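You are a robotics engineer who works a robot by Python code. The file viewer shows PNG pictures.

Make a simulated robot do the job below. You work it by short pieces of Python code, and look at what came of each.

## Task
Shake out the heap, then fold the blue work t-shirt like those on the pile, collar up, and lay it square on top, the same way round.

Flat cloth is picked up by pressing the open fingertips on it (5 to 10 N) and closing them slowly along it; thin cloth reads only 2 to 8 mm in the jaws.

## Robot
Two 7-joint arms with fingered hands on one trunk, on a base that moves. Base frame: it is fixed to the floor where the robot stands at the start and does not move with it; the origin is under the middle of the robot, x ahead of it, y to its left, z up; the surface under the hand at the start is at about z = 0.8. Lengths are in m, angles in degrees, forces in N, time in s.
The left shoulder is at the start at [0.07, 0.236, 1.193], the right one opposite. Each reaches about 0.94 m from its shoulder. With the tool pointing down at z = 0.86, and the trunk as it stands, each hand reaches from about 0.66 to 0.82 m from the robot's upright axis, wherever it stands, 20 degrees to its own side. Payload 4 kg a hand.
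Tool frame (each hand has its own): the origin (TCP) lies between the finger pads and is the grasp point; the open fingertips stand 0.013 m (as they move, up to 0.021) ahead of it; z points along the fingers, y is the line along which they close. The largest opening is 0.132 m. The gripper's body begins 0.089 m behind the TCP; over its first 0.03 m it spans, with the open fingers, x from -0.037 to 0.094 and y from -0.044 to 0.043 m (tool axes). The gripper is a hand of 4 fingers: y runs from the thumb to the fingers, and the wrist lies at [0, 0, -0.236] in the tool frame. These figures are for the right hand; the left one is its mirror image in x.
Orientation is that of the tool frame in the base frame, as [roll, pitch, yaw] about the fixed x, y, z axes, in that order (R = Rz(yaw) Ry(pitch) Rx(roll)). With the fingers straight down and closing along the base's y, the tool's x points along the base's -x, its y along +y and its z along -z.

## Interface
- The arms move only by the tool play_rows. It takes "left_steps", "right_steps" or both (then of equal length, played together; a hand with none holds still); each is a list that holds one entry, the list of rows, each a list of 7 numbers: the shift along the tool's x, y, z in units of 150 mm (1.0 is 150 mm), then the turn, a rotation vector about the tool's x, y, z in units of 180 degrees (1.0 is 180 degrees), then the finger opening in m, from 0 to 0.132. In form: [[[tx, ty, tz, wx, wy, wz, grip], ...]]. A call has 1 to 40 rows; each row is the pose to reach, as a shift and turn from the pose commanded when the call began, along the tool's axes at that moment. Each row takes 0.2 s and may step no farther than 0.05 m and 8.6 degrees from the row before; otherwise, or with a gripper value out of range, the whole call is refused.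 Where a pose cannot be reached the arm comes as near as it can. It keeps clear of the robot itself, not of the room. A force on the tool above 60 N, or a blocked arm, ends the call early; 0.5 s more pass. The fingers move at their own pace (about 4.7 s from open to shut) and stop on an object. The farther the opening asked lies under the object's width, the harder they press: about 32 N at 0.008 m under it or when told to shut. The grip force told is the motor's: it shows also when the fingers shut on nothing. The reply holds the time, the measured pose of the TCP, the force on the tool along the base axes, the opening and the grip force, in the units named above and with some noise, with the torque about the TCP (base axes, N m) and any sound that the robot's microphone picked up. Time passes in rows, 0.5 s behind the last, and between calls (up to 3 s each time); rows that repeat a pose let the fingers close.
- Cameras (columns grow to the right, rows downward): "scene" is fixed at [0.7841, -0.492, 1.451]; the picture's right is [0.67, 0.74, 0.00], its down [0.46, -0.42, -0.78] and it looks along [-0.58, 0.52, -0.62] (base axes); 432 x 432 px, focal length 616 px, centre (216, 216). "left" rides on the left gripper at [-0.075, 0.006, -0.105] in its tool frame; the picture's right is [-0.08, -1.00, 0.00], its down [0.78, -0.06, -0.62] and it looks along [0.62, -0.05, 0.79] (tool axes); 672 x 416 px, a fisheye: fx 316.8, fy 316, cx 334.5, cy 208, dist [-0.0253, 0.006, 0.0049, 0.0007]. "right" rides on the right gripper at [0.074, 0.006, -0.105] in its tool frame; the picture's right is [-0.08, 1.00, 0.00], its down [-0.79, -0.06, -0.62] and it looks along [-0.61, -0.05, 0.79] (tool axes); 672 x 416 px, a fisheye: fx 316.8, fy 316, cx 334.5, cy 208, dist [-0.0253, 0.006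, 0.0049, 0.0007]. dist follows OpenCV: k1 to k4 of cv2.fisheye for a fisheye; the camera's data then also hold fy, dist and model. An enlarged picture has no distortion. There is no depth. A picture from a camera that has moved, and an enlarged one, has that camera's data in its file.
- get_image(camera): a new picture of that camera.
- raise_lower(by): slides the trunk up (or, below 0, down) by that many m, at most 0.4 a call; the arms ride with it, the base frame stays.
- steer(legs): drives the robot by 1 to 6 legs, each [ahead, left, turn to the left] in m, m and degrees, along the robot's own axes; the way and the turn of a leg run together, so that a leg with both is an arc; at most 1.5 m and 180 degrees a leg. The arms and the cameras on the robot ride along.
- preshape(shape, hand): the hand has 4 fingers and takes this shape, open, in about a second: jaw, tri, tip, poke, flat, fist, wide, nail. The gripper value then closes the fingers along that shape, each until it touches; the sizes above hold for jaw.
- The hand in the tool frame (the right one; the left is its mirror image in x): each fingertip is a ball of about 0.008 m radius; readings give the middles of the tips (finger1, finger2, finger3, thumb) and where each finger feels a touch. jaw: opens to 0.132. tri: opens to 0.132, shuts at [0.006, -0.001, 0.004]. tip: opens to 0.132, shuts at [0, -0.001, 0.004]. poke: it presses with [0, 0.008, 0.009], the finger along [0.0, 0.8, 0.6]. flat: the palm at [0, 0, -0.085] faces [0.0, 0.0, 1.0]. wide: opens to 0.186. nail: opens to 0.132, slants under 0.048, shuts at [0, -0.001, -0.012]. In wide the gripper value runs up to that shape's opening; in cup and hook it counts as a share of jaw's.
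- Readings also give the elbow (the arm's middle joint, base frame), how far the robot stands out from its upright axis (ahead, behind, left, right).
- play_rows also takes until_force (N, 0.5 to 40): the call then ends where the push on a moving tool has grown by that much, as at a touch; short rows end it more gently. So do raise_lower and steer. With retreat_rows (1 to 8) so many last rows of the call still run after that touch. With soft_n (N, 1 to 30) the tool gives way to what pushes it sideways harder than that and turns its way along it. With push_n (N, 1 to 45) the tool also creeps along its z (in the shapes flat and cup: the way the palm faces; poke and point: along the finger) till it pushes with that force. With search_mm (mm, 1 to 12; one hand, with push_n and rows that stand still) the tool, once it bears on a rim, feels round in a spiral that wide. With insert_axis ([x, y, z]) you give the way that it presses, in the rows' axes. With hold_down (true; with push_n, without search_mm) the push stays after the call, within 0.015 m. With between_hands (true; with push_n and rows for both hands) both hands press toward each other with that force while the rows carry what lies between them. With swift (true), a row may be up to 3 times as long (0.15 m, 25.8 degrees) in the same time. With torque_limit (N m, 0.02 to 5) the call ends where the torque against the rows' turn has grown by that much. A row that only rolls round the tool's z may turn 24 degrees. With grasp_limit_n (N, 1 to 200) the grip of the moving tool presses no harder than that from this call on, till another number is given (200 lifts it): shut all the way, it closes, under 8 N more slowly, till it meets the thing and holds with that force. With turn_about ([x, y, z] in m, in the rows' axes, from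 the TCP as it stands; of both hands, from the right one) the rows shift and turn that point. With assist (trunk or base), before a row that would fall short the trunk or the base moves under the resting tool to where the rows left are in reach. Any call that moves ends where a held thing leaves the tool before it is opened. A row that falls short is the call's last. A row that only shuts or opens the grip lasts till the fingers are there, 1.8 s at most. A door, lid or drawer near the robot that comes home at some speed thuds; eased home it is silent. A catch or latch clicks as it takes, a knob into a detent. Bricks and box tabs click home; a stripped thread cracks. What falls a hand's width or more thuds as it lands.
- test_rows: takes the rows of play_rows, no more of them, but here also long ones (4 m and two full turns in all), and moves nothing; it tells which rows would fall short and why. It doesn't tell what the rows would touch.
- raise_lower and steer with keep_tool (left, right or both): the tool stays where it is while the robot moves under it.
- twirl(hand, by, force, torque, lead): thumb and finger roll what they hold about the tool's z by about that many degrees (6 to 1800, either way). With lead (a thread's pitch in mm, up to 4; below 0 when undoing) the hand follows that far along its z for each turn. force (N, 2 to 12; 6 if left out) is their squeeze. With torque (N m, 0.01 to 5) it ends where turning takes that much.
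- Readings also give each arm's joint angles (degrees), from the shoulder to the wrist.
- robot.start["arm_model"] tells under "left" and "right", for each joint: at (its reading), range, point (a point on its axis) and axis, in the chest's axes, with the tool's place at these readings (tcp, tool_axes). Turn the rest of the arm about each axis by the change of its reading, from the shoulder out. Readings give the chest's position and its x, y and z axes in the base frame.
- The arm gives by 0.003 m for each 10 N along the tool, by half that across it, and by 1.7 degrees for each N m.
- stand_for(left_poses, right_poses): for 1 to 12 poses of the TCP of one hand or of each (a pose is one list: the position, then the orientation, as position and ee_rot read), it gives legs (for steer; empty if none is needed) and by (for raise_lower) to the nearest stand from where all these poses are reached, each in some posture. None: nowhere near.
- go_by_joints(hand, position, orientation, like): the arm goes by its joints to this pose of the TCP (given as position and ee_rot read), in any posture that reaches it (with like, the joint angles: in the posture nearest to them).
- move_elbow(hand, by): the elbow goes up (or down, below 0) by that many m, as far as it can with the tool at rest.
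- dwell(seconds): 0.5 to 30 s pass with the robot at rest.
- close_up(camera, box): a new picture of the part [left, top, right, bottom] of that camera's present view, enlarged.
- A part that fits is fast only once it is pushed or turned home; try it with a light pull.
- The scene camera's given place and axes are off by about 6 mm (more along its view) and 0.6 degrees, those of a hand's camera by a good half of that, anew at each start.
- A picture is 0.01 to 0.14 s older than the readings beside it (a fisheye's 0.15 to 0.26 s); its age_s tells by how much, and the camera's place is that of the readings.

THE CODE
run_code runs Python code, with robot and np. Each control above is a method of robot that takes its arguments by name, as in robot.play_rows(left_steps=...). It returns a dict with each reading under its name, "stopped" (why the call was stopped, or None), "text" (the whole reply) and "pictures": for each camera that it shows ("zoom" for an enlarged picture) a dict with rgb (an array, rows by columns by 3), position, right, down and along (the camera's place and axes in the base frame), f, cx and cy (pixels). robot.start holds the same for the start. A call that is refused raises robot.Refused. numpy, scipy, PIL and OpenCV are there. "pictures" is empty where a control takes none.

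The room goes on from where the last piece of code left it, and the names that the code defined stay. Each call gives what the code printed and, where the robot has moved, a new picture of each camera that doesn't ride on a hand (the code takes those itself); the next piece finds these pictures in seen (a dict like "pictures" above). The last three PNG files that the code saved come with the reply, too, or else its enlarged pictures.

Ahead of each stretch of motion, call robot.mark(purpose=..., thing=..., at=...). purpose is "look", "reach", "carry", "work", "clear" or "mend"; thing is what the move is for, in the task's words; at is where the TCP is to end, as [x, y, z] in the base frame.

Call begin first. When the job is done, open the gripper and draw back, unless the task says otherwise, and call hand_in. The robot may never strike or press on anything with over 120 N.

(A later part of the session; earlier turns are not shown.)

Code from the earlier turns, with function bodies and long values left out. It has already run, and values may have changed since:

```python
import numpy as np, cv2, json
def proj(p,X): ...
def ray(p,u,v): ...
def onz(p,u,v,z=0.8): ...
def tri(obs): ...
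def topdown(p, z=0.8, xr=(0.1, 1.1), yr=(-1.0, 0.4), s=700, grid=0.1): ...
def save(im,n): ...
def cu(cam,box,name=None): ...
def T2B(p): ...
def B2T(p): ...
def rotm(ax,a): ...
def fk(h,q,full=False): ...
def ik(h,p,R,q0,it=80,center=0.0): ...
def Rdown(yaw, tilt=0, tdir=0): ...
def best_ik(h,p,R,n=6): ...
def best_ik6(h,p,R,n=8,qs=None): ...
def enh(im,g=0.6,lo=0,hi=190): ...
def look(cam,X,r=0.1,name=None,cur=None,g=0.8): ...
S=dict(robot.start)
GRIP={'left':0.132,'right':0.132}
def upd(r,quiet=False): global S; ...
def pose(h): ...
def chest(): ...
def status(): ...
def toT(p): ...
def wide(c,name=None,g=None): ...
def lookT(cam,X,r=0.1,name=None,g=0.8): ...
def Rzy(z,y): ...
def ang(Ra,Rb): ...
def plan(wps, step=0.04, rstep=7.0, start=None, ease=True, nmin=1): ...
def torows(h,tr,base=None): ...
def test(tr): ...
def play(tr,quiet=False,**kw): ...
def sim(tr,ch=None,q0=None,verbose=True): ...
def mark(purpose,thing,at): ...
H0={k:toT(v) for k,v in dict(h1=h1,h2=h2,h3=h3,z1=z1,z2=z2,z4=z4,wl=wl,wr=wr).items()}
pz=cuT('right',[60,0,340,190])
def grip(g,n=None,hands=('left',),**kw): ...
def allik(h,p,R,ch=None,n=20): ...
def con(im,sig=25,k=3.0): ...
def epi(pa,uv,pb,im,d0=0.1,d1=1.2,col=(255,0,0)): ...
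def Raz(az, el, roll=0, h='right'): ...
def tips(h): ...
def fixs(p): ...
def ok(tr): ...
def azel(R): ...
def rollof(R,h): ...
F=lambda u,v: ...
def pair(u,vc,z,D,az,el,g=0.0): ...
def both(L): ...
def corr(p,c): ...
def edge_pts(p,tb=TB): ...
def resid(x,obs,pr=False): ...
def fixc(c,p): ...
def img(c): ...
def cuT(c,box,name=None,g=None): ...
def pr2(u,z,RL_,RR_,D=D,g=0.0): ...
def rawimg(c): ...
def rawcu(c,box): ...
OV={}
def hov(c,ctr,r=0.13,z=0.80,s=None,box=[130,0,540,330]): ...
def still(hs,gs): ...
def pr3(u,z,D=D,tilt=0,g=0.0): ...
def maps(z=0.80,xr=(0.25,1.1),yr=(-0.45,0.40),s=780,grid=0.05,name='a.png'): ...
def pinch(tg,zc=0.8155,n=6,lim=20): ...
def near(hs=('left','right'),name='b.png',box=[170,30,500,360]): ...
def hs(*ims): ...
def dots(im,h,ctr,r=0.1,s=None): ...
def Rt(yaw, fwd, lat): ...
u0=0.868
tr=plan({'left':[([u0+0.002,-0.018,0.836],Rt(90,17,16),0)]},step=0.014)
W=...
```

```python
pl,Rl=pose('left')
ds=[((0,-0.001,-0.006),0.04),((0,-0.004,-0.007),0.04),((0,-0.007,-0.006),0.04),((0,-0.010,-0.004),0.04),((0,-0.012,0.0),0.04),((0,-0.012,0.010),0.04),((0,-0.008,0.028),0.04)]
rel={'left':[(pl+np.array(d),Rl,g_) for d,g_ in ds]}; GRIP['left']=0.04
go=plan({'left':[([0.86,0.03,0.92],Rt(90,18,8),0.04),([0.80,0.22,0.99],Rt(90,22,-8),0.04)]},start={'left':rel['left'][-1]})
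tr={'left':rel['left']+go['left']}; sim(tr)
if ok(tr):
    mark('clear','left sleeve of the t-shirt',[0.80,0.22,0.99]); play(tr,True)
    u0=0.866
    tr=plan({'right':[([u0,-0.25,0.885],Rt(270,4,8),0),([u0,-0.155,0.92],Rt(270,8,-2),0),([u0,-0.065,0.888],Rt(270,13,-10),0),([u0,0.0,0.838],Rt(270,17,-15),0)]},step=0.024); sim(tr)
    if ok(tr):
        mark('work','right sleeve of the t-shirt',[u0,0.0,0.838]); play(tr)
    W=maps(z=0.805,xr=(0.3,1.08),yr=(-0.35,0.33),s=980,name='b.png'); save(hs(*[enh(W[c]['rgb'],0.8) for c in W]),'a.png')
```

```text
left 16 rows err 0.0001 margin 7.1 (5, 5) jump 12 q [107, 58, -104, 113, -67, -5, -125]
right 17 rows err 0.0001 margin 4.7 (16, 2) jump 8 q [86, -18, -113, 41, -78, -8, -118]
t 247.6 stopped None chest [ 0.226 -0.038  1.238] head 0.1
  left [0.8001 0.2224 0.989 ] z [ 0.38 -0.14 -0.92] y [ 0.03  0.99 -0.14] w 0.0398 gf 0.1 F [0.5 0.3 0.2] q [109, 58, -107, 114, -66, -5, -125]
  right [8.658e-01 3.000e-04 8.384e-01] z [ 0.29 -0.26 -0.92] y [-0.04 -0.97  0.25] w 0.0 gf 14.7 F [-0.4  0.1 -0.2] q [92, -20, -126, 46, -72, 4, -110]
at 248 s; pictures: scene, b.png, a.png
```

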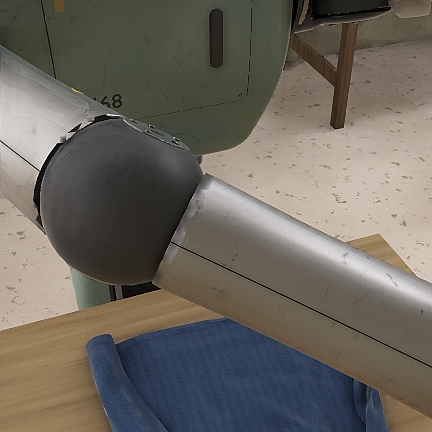

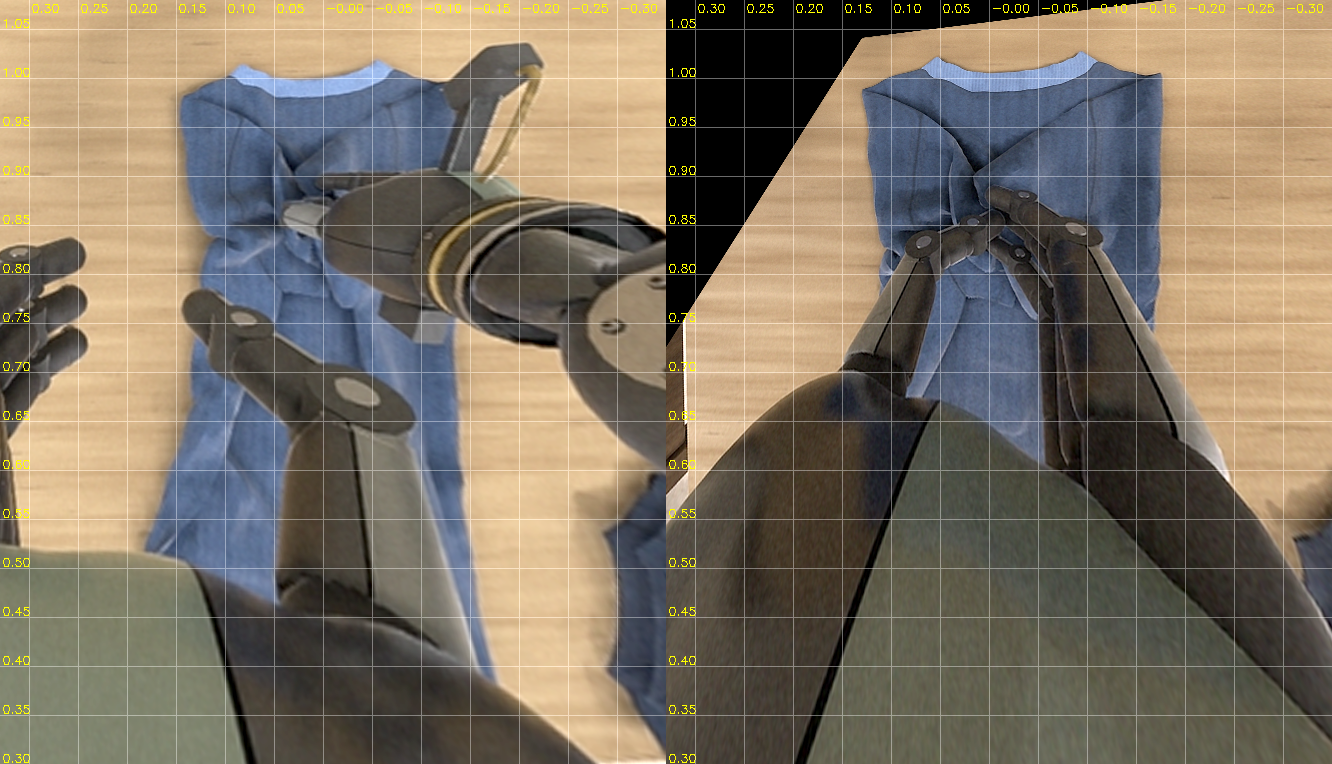

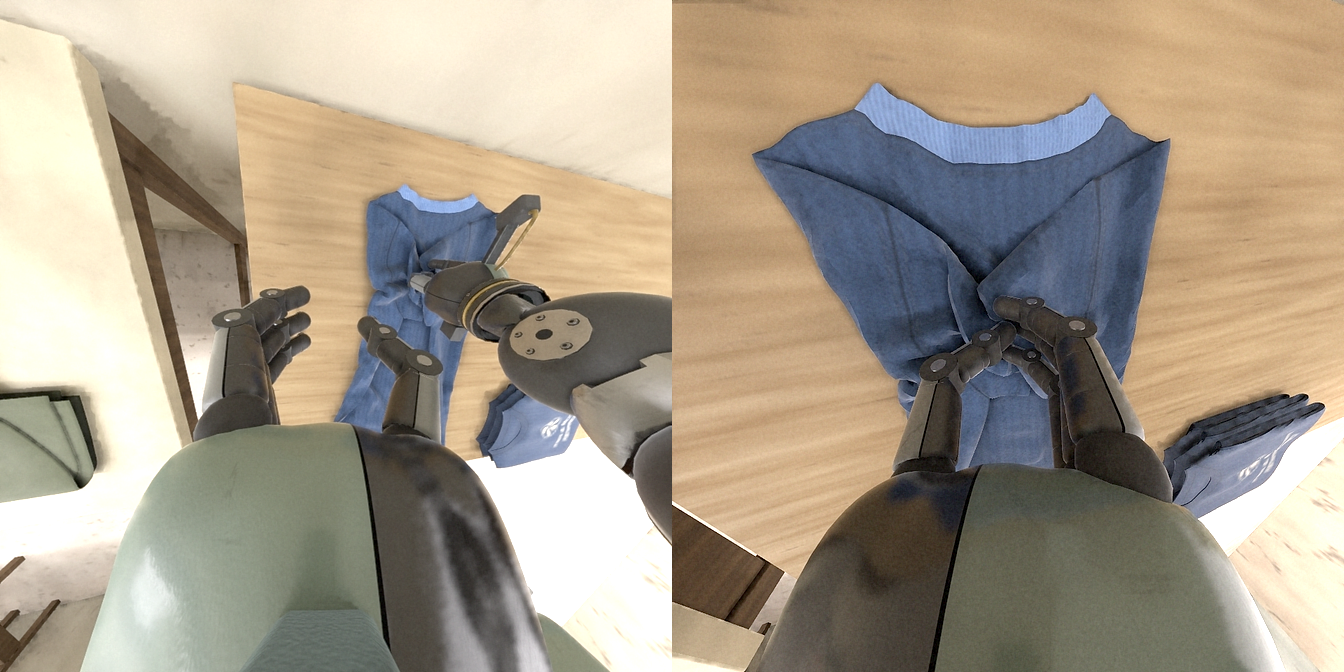

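```python
pr,Rr=pose('right'); Rr2=Rt(270,19,-13)
ds=[((0.001,0.007,-0.001),0.0),((0.002,0.014,-0.003),0.0),((0.002,0.015,-0.005),0.04),((0.002,0.017,-0.006),0.04),((0.002,0.020,-0.005),0.04),((0.002,0.022,-0.003),0.04),((0.002,0.023,0.001),0.04),((0.002,0.022,0.011),0.04),((0,0.018,0.03),0.04)]
rel={'right':[(pr+np.array(d),Rr2,g_) for d,g_ in ds]}; GRIP['right']=0.04
go=plan({'right':[([0.855,-0.02,0.92],Rt(270,20,-6),0.04),([0.80,-0.20,0.99],Rt(270,22,8),0.04)]},start={'right':rel['right'][-1]})
tr={'right':rel['right']+go['right']}; sim(tr)
if ok(tr):
    mark('clear','right sleeve of the t-shirt',[0.80,-0.20,0.99]); play(tr)
    W=maps(z=0.805,xr=(0.45,1.08),yr=(-0.27,0.27),s=1230,name='a.png')
    mark('reach','hem corners of the t-shirt',[0.57,0.22,0.99]); upd(robot.steer(legs=[[-0.24,0.025,0]]))
    W=maps(z=0.805,xr=(0.27,0.9),yr=(-0.27,0.27),s=1230,name='b.png')
```

```text
right 17 rows err 0.0001 margin 4.0 (6, 2) jump 15 q [109, 44, -107, 114, -66, -7, -110]
t 251.5 stopped None chest [ 0.226 -0.039  1.239] head 0.1
  left [0.8    0.222  0.9892] z [ 0.38 -0.14 -0.92] y [ 0.03  0.99 -0.14] w 0.0398 gf 0.0 F [0.4 0.4 0.1] q [109, 58, -107, 114, -66, -5, -125]
  right [ 0.8001 -0.2019  0.9902] z [ 0.37  0.14 -0.92] y [ 0.03 -0.99 -0.14] w 0.0408 gf 0.1 F [ 0.7 -0.2  0. ] q [110, 44, -108, 114, -65, -7, -110]
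t 253.8 stopped None chest [-0.002 -0.014  1.239] head 0.1
  left [0.574  0.2447 0.9888] z [ 0.38 -0.14 -0.92] y [ 0.03  0.99 -0.14] w 0.0398 gf 0.0 F [ 0.6  0.1 -0.1] q [109, 58, -107, 114, -66, -5, -125]
  right [ 0.5726 -0.179   0.9895] z [ 0.37  0.14 -0.92] y [ 0.03 -0.99 -0.14] w 0.0408 gf 0.0 F [ 0.   0.4 -0.6] q [110, 44, -108, 114, -65, -7, -110]
at 254 s; pictures: scene, a.png, b.png
```

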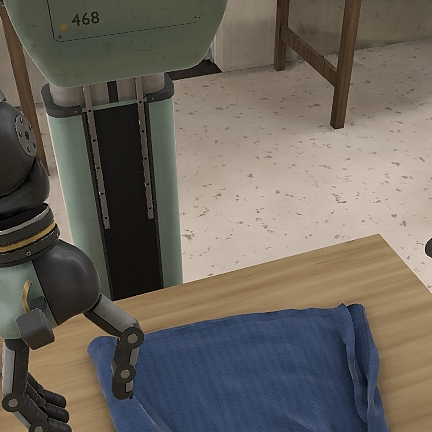

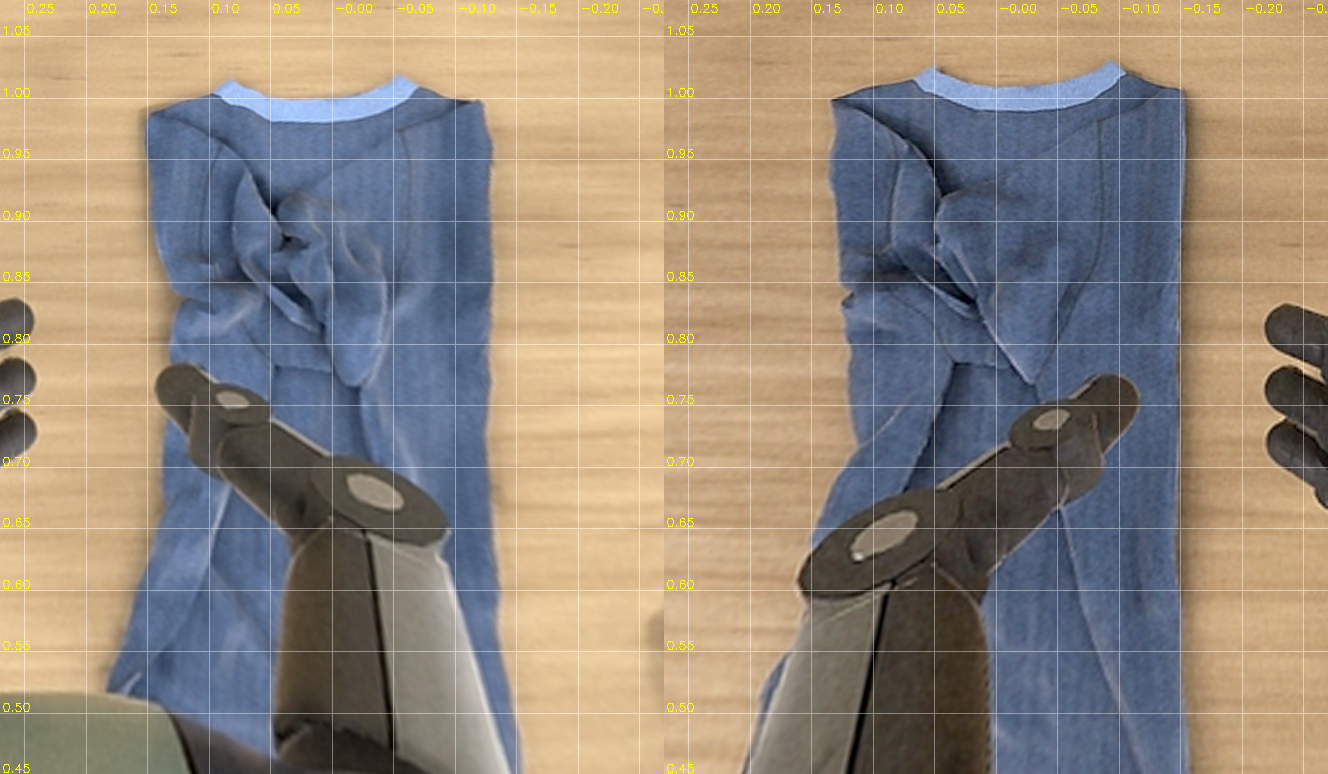

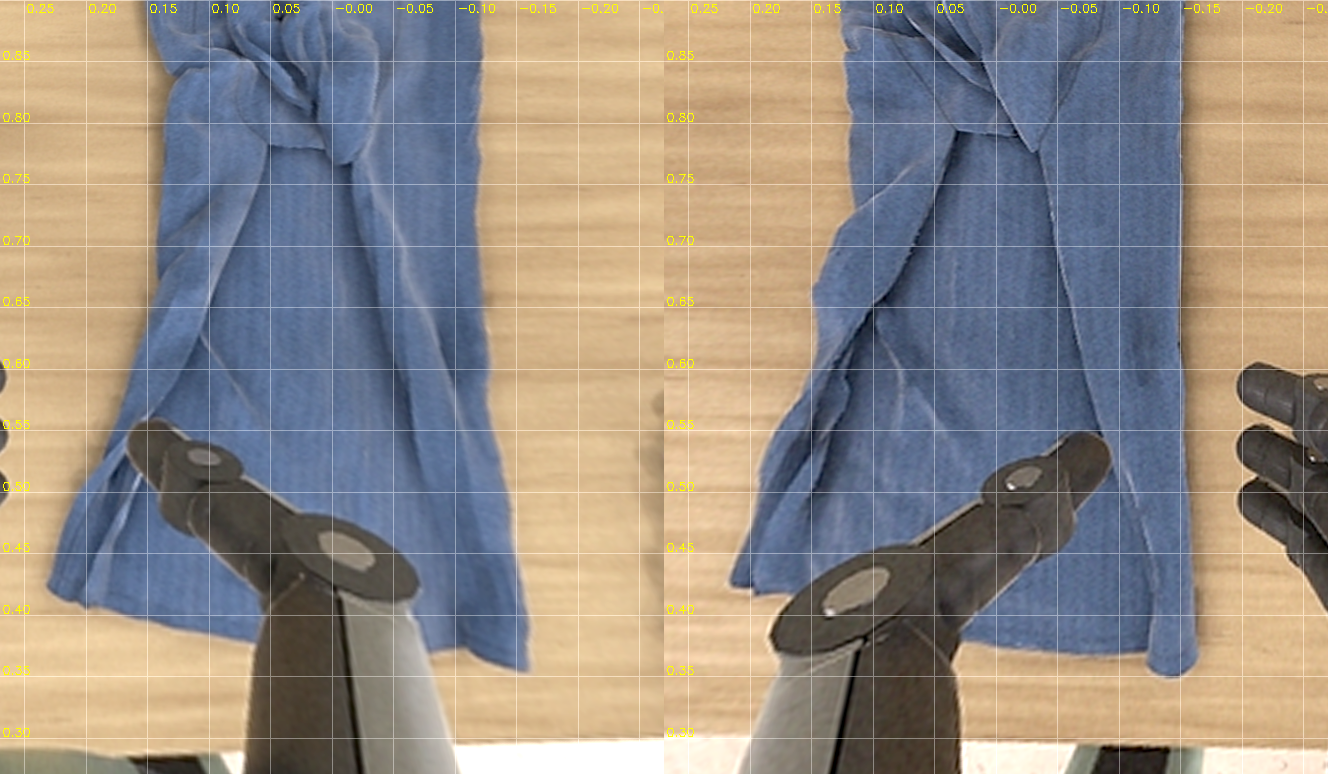

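```python
tr=plan({'left':[([0.44,0.215,0.87],Rt(90,0,-6),0.04)],'right':[([0.385,-0.14,0.87],Rt(270,0,6),0.04)]},step=0.035); sim(tr)
if ok(tr):
    play(tr)
    hl,a=hov('left',(0.45,0.19),r=0.1,z=0.805); hr,b=hov('right',(0.40,-0.13),r=0.1,z=0.805)
    save(hs(dots(a,'left',(0.45,0.19)),dots(b,'right',(0.40,-0.13))),'a.png')
    near(box=[200,20,470,290])
    c=cuT('left',[440,60,672,330]); d=cuT('right',[0,0,230,300]); save(hs(enh(c['rgb'],0.7),enh(d['rgb'],0.7)),'c.png')
```

```text
left 8 rows err 0.0 margin 14.1 (5, 5) jump 3 q [97, 53, -110, 119, -70, 0, -116]
right 8 rows err 0.0 margin 16.3 (7, 4) jump 3 q [98, 38, -111, 128, -67, -5, -93]
t 256.4 stopped None chest [-0.002 -0.014  1.238] head 0.1
  left [0.4388 0.2138 0.8696] z [-0.   -0.1  -0.99] y [-0.    0.99 -0.1 ] w 0.0398 gf 0.1 F [ 0.  -0.3  0.2] q [99, 53, -112, 119, -69, 0, -115]
  right [ 0.3859 -0.139   0.8697] z [-0.    0.1  -0.99] y [-0.   -0.99 -0.1 ] w 0.0408 gf 0.2 F [ 0.4  0.1 -0.3] q [98, 37, -112, 128, -67, -5, -92]
at 256 s; pictures: scene, a.png, b.png, c.png
```

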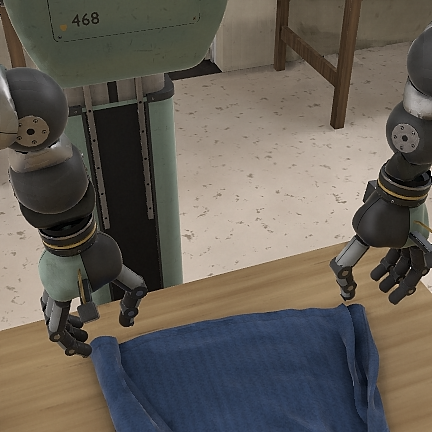

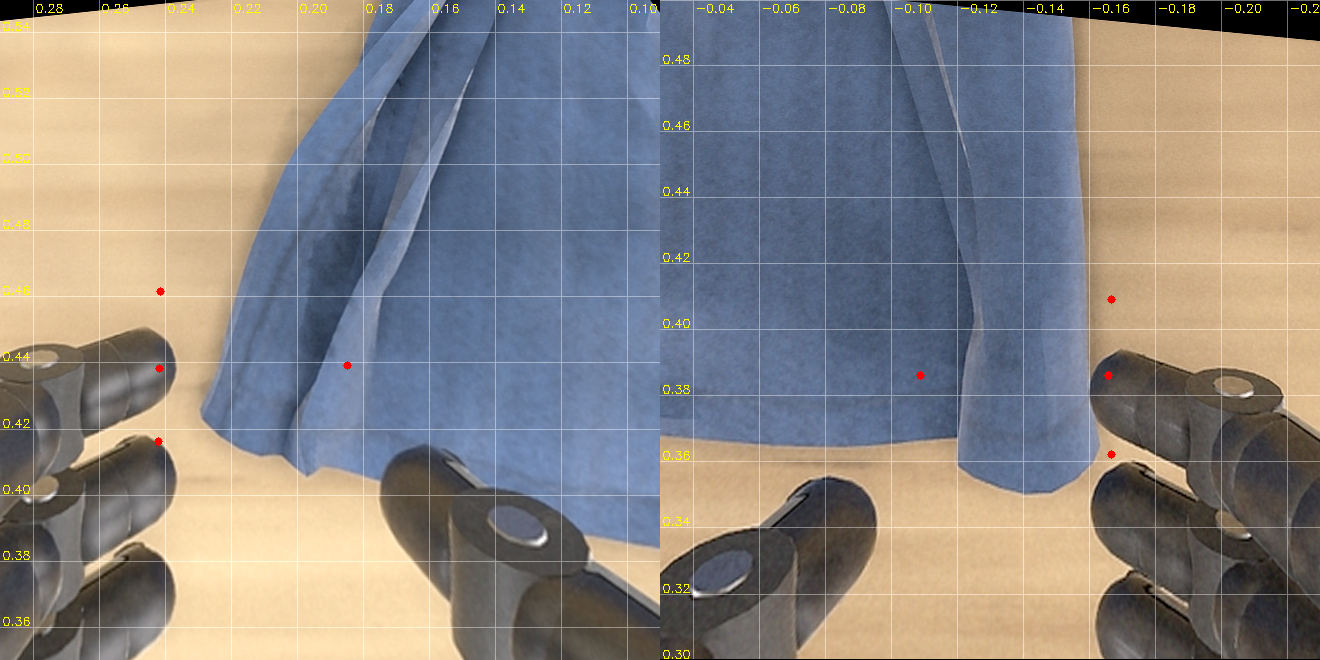

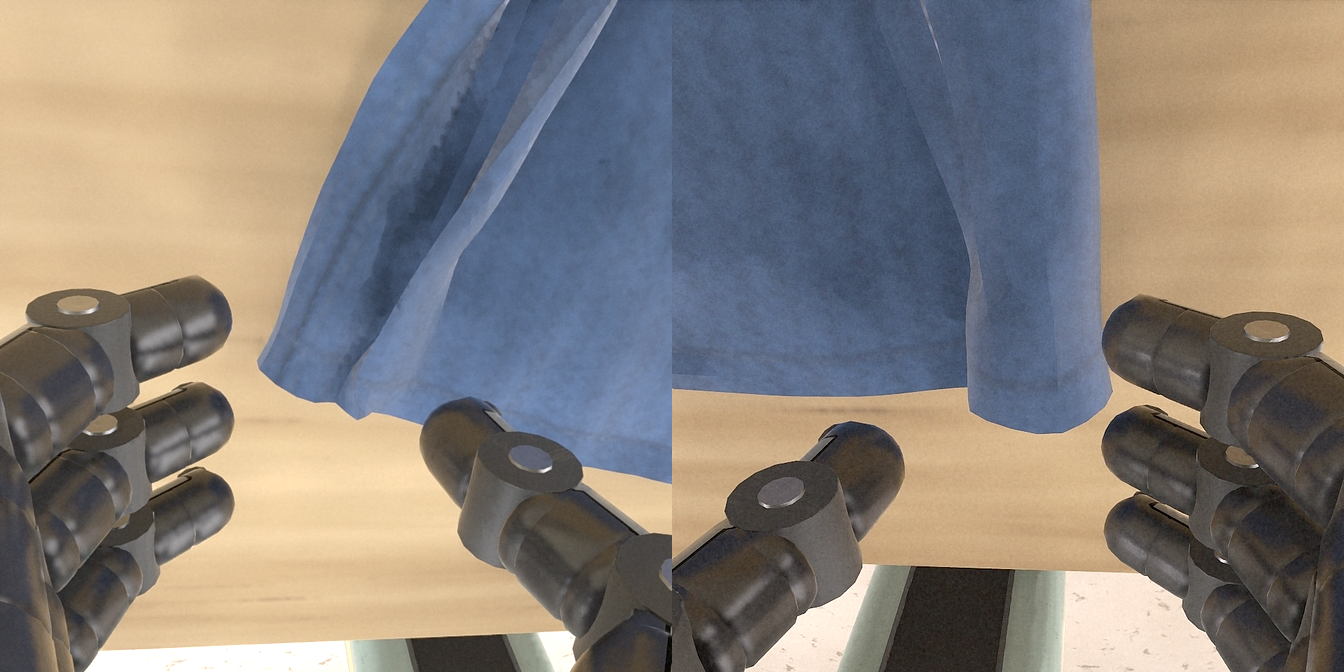

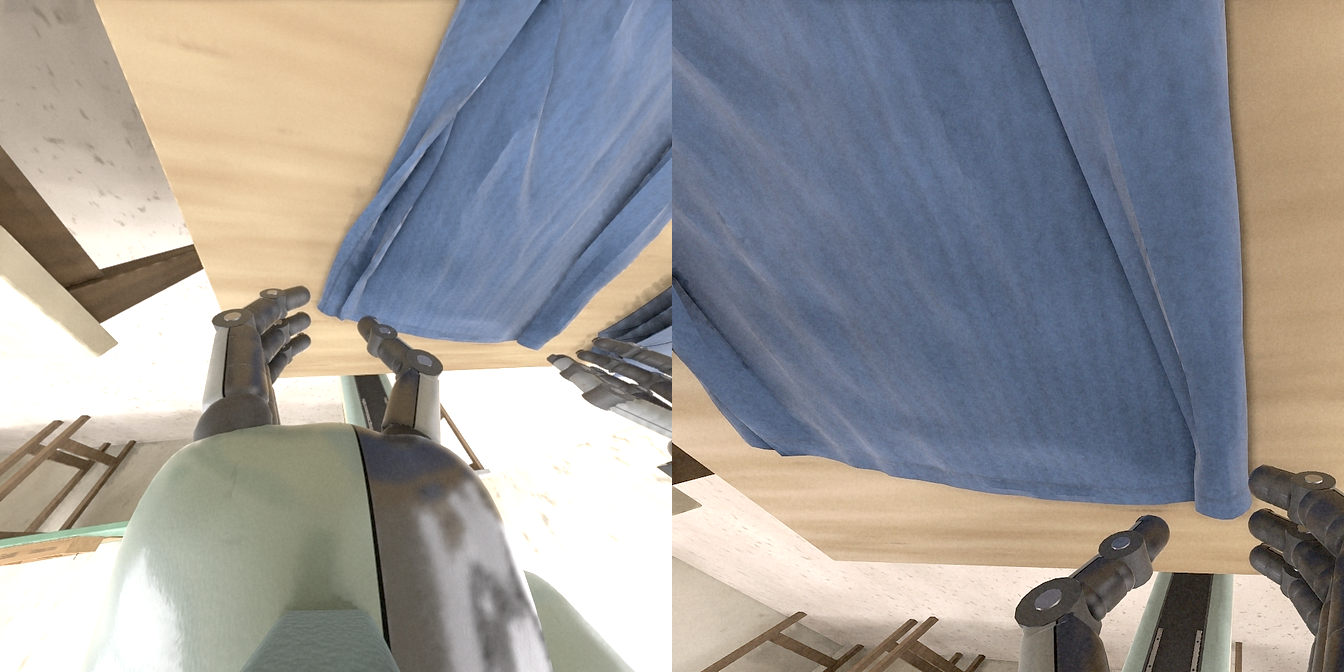

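```python
RL=Rdown(82)
tr=plan({'left':[([0.447,0.217,0.84],RL,0.038)],'right':[([0.46,-0.15,0.96],Rt(270,22,10),0.05)]},step=0.03); sim(tr)
if ok(tr):
    mark('reach','left hem corner of the t-shirt',[0.447,0.217,0.813]); play(tr,True)
    pinch({'left':((0.447,0.217),RL)},n=7,lim=15); near(('left',))
```

```text
left 5 rows err 0.0 margin 13.6 (4, 5) jump 2 q [96, 46, -114, 115, -70, -4, -121]
right 5 rows err 0.0001 margin 8.6 (4, 4) jump 3 q [107, 46, -107, 135, -67, -16, -93]
t 263.9 stopped None chest [-0.003 -0.014  1.239] head 0.1
  left [0.4477 0.2174 0.8129] z [ 0.    0.01 -1.  ] y [0.14 0.99 0.01] w 0.0083 gf 14.7 F [0.3 0.6 7.3] q [93, 45, -116, 113, -67, -7, -122]
  right [ 0.459  -0.1507  0.9604] z [ 0.37  0.17 -0.91] y [ 0.04 -0.98 -0.17] w 0.0497 gf 0.0 F [-0.   0.1 -0.5] q [108, 46, -108, 136, -67, -17, -93]
[[[-0.0225, 0.0062, 0.0019], [-0.0001, 0.0126, 0.0038], [0.0233, 0.0047, 0.0017], [0.0005, -0.005, 0.0001]]]
at 264 s; pictures: scene, b.png
```

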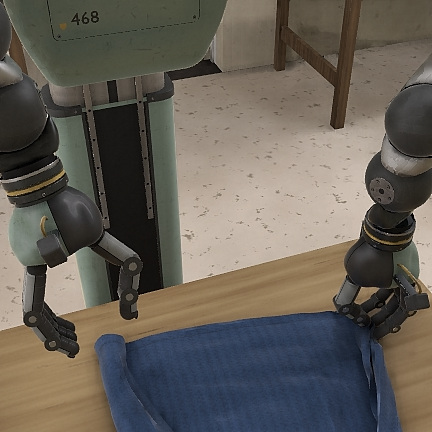

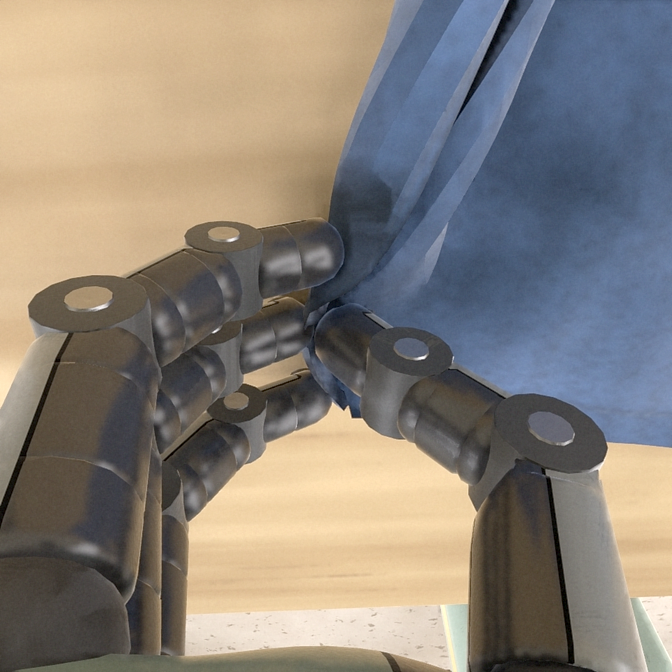

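```python
tr=plan({'left':[([0.422,0.207,0.845],Rt(84,0,-5),0),([0.392,0.16,0.866],Rt(88,0,0),0),([0.376,0.102,0.838],Rt(90,0,8),0)]},step=0.018); sim(tr)
if ok(tr):
    mark('work','left side of the t-shirt',[0.376,0.102,0.838]); play(tr)
    W=maps(z=0.805,xr=(0.27,1.05),yr=(-0.27,0.27),s=1100,name='b.png'); save(hs(*[enh(W[c]['rgb'],0.8) for c in W]),'a.png')
```

```text
left 11 rows err 0.0 margin 13.4 (4, 5) jump 6 q [101, 18, -121, 122, -69, -3, -80]
t 266.6 stopped None chest [-0.002 -0.015  1.239] head 0.1
  left [0.3755 0.1019 0.836 ] z [-0.    0.14 -0.99] y [0.   0.99 0.14] w 0.0018 gf 15.1 F [ 0.4 -0.5  0.3] q [98, 20, -118, 122, -72, -5, -81]
  right [ 0.4592 -0.1509  0.9604] z [ 0.37  0.17 -0.91] y [ 0.04 -0.98 -0.17] w 0.0497 gf 0.1 F [ 0.2  0.2 -0.3] q [108, 46, -108, 136, -67, -17, -93]
at 267 s; pictures: scene, b.png, a.png
```

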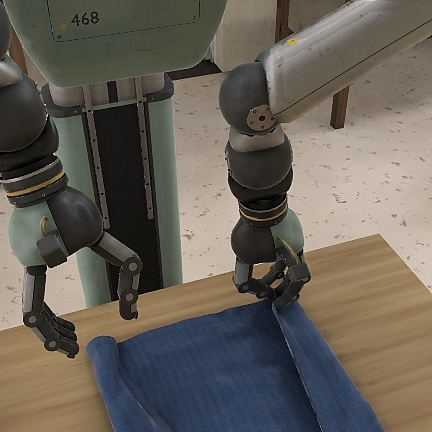

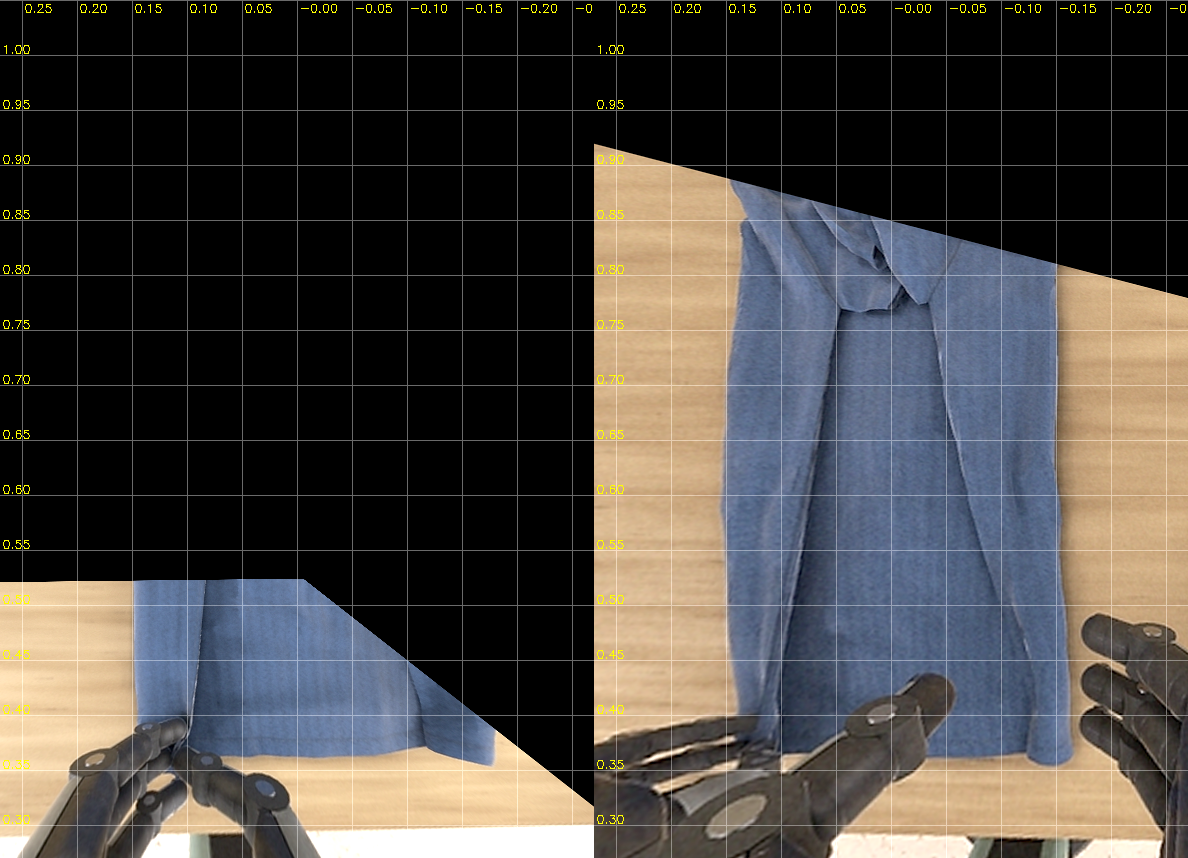

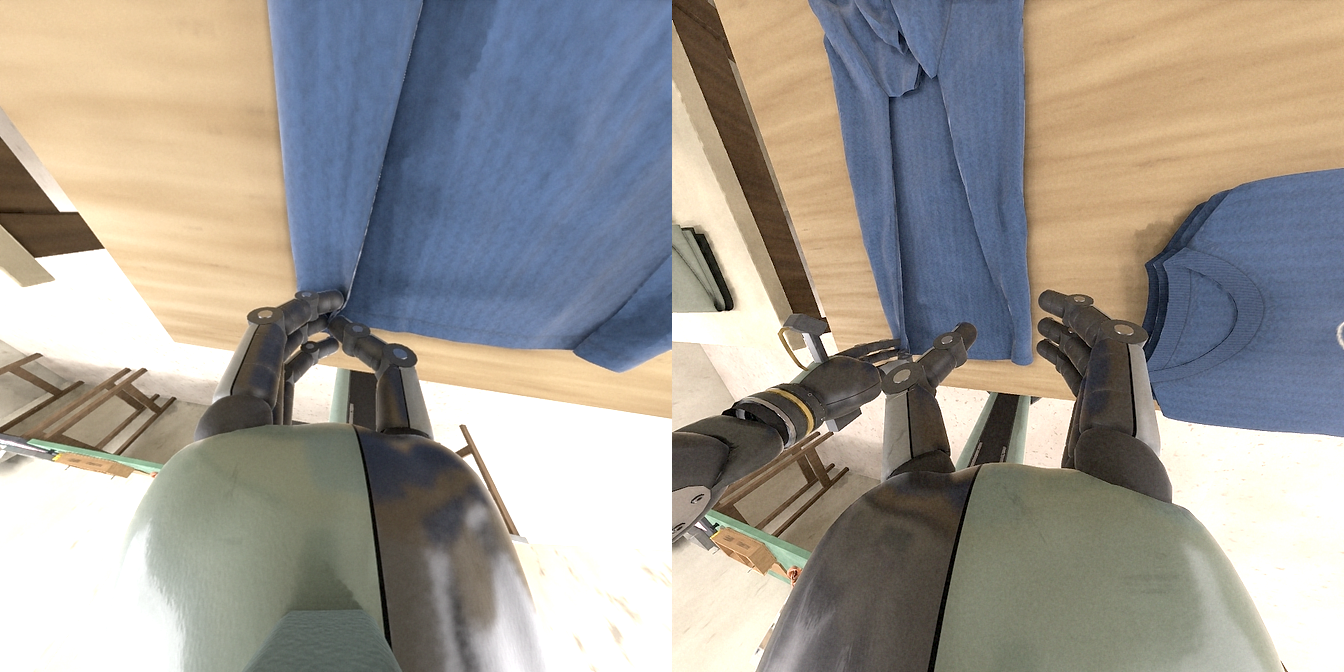

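```python
pl,Rl=pose('left'); pr,Rr=pose('right')
ds=[((-0.003,-0.007,-0.003),0.0),((-0.005,-0.014,-0.008),0.0),((-0.005,-0.016,-0.010),0.042),((-0.005,-0.019,-0.010),0.042),((-0.005,-0.022,-0.009),0.042),((-0.005,-0.025,-0.007),0.042),((-0.005,-0.027,-0.002),0.042),((-0.005,-0.026,0.010),0.042),((-0.004,-0.022,0.028),0.042)]
rel={'left':[(pl+np.array(d),Rl,g_) for d,g_ in ds]}; GRIP['left']=0.042
go=plan({'left':[([0.378,0.10,0.885],Rdown(130),0.042),([0.385,0.118,0.868],Rdown(180),0.042)]},start={'left':rel['left'][-1]},rstep=8)
n=len(rel['left'])+len(go['left'])
gr=plan({'right':[([0.385,-0.14,0.868],Rdown(180),0.042)]},nmin=n)
tr={'left':rel['left']+go['left'],'right':gr['right']}; sim(tr)
if ok(tr):
    mark('reach','hem of the t-shirt',[0.385,0.118,0.815]); play(tr)
    hl,a=hov('left',(0.40,0.10),r=0.1,z=0.805); hr,b=hov('right',(0.40,-0.12),r=0.1,z=0.805)
    save(hs(dots(a,'left',(0.40,0.10)),dots(b,'right',(0.40,-0.12))),'a.png')
    near(box=[150,0,520,330])
```

```text
left 22 rows err 0.0001 margin 14.8 (0, 5) jump 7 q [102, 32, -116, 127, -69, -3, 2]
right 22 rows err 0.0001 margin 8.4 (0, 4) jump 6 q [102, 30, -116, 126, -68, -3, 3]
t 271.8 stopped None chest [-0.002 -0.015  1.237] head 0.1
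  left [0.3854 0.1183 0.8683] z [ 0. -0. -1.] y [-1. -0. -0.] w 0.0419 gf 0.0 F [ 0.2 -0.5  0.2] q [101, 32, -114, 127, -70, -4, 2]
  right [ 0.3857 -0.139   0.8677] z [ 0.01  0.   -1.  ] y [-1.    0.01 -0.01] w 0.0432 gf 0.1 F [0.  0.4 0.1] q [101, 30, -115, 126, -69, -4, 3]
at 272 s; pictures: scene, a.png, b.png
```

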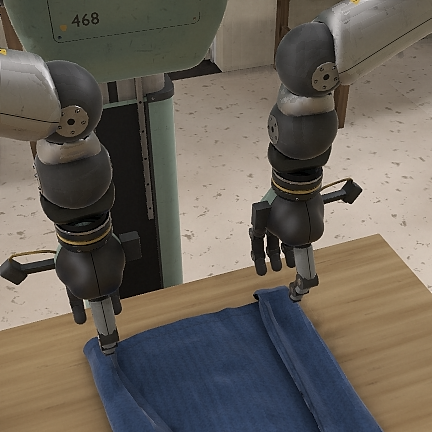

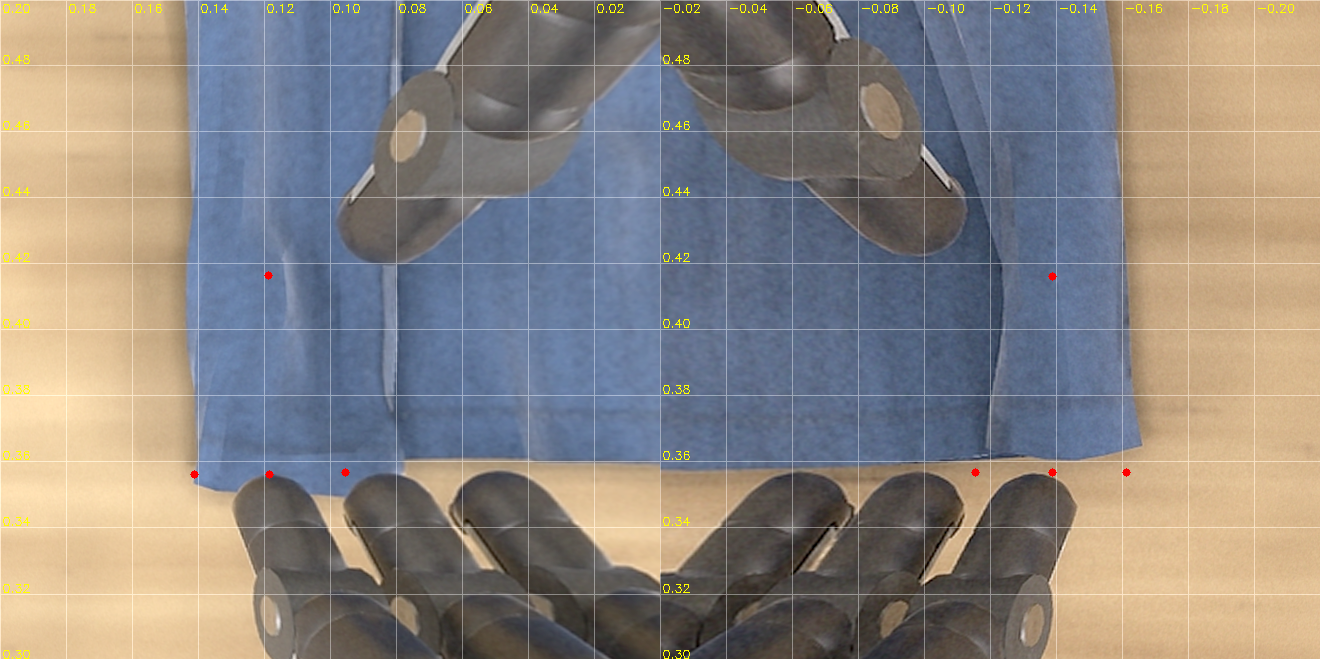

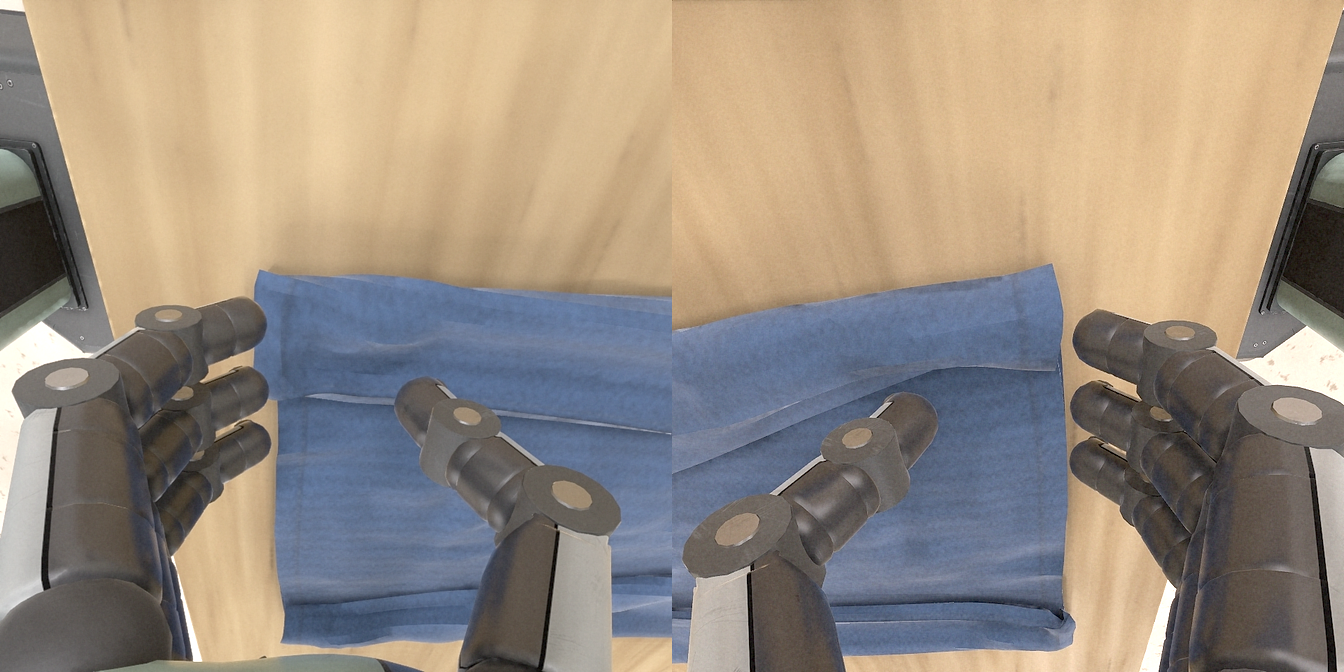

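```python
cands={'pz':fixc('right',pz),'z2':fixc('right',H0['z2']),'z1':fixc('left',H0['z1']),'ovl':fixc('left',OV['left']['w']),'w267':W['right']}
for z in (0.83,0.84,0.85):
    ims=[enh(topdown(p_,z=z,xr=(0.27,0.64),yr=(-0.73,-0.28),s=600,grid=0.05),0.8) for p_ in cands.values()]
    row=hs(*ims); allim=row if z==0.83 else np.vstack([allim,row])
save(allim,'a.png')
def gray(p_,z): return cv2.cvtColor(topdown(p_,z=z,xr=(0.33,0.58),yr=(-0.66,-0.46),s=1000,grid=0),cv2.COLOR_RGB2GRAY).astype(np.float32)
for a_,b_ in [('pz','z2'),('pz','z1'),('z2','z1')]:
    for z in (0.83,0.84,0.85,0.86):
        sh,rsp=cv2.phaseCorrelate(cv2.GaussianBlur(gray(cands[a_],z),(0,0),2),cv2.GaussianBlur(gray(cands[b_],z),(0,0),2),cv2.createHanningWindow(gray(cands[a_],z).shape[::-1],cv2.CV_32F)); print(a_,b_,z,np.round(sh,1),round(rsp,2))
```

```text
pz z2 0.83 [8.8 6. ] 0.99
pz z2 0.84 [5.5 3.7] 0.98
pz z2 0.85 [2.2 1.4] 1.0
pz z2 0.86 [-1.1 -0.7] 1.0
pz z1 0.83 [-11.   27.3] 0.0
pz z1 0.84 [2.  2.5] -0.02
pz z1 0.85 [-0.5  1.3] -0.03
pz z1 0.86 [5.  1.8] 0.03
z2 z1 0.83 [-0.7 -0.3] 0.05
z2 z1 0.84 [0.3 3. ] -0.02
z2 z1 0.85 [ 2.8 -3.4] 0.02
z2 z1 0.86 [  3.5 -74. ] -0.03
at 272 s; pictures: a.png
```

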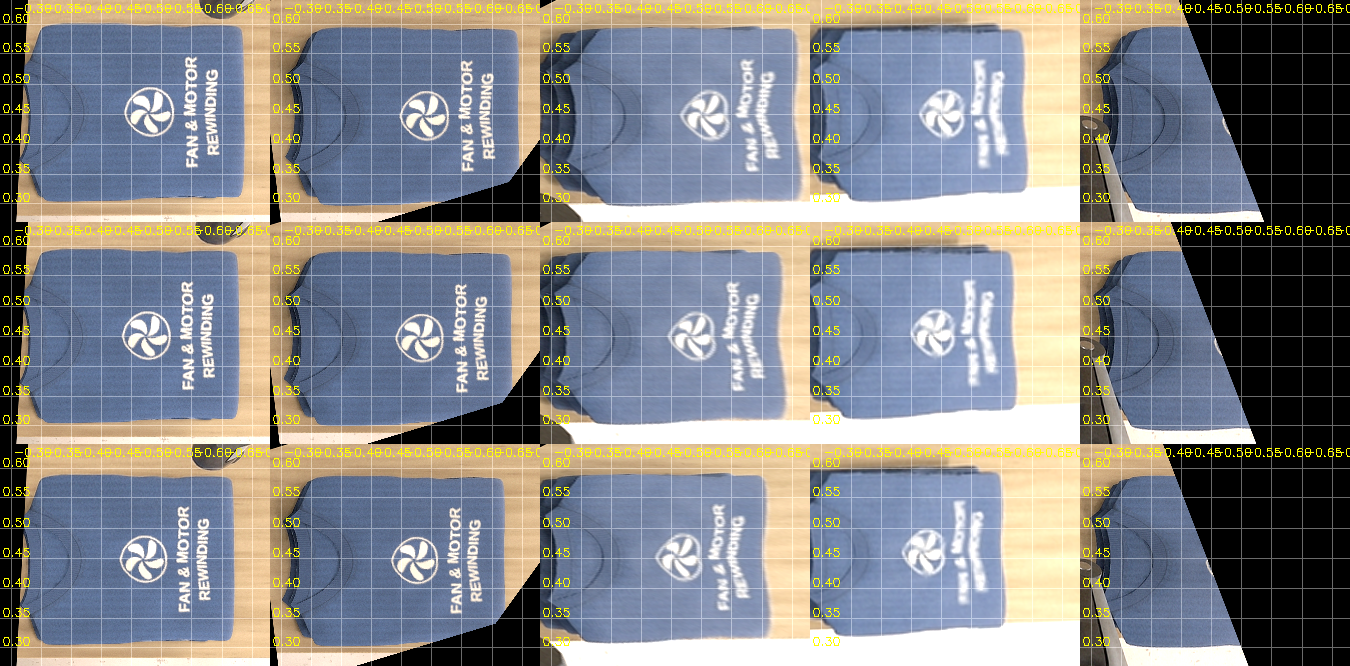

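```python
GRIP.update(left=0.044,right=0.044)
pinch({'left':((0.386,0.113,0.8195),Rdown(180)),'right':((0.388,-0.137,0.8205),Rdown(180))},n=8,lim=18); near()
```

```text
t 279.9 stopped None chest [-0.003 -0.014  1.239] head 0.1
  left [0.3865 0.1131 0.814 ] z [ 0. -0. -1.] y [-1.  0. -0.] w 0.012 gf 17.7 F [ 0.8 -0.1  9.8] q [94, 30, -117, 122, -66, -10, -2]
  right [ 0.3884 -0.1367  0.8139] z [-0.  0. -1.] y [-1. -0.  0.] w 0.0083 gf 17.8 F [1.6 0.4 9.7] q [95, 28, -119, 120, -65, -9, -1]
[[[-0.0228, 0.0084, 0.0034], [-0.0001, 0.0154, 0.0055], [0.0238, 0.0102, 0.0026], [-0.0002, -0.0082, 0.001]], [[0.0232, 0.0103, 0.0045], [-0.0003, 0.0135, 0.0049], [-0.0227, 0.0042, 0.0014], [-0.0002, -0.0057, -0.0002]]]
at 280 s; pictures: scene, b.png
```

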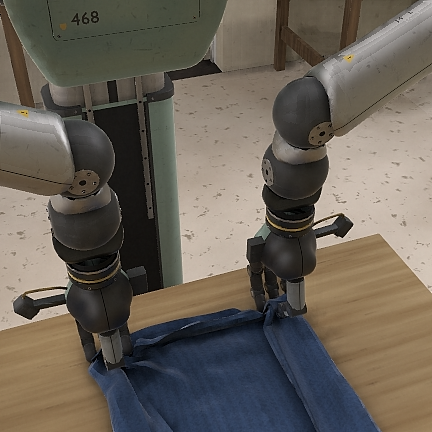

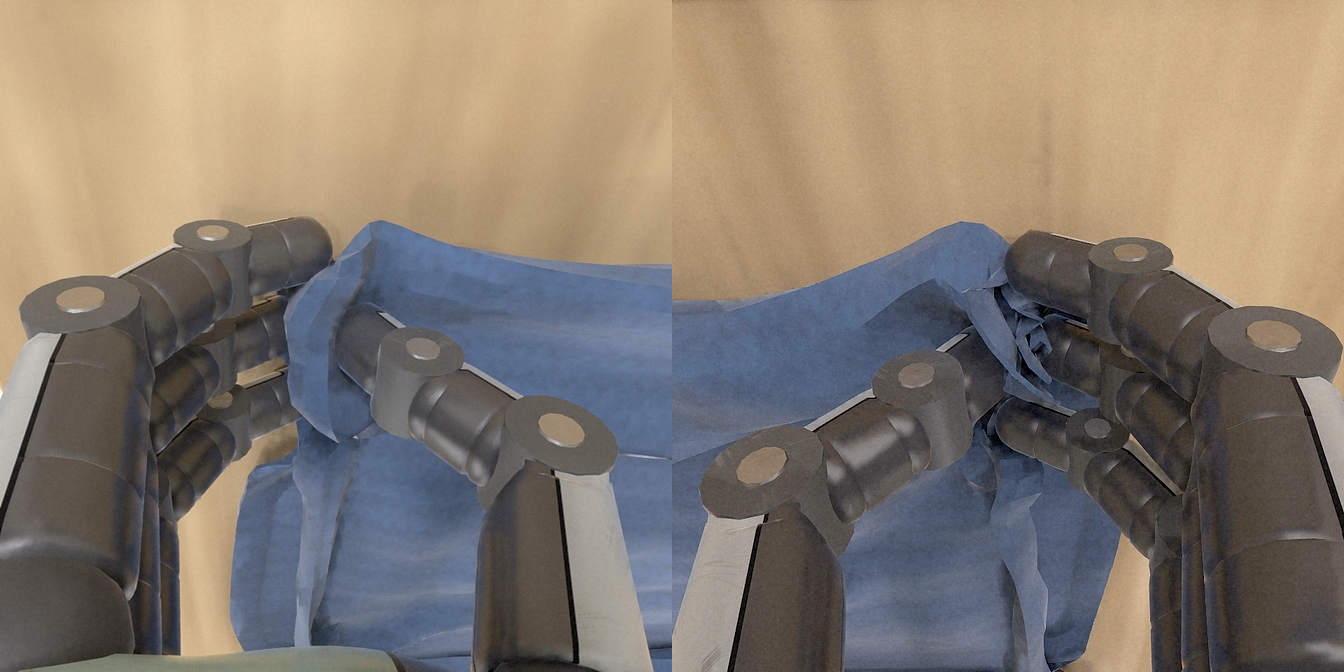

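```python
print(GRIP)
status()
```

```text
{'left': 0.0, 'right': 0.0}
t 279.9 stopped None chest [-0.003 -0.014  1.239] head 0.1
  left [0.3865 0.1131 0.814 ] z [ 0. -0. -1.] y [-1.  0. -0.] w 0.012 gf 17.7 F [ 0.8 -0.1  9.8] q [94, 30, -117, 122, -66, -10, -2]
  right [ 0.3884 -0.1367  0.8139] z [-0.  0. -1.] y [-1. -0.  0.] w 0.0083 gf 17.8 F [1.6 0.4 9.7] q [95, 28, -119, 120, -65, -9, -1]
at 280 s; pictures: none, as the robot has not moved
```

```python
sc=img('scene'); save(cv2.resize(enh(sc['rgb'],0.8),None,fx=2,fy=2,interpolation=cv2.INTER_CUBIC),'a.png')
W={c:wide(c) for c in ('left','right')}
save(np.vstack([enh(W[c]['rgb'],0.75) for c in W]),'b.png')
```

```text
at 281 s; pictures: a.png, b.png
```

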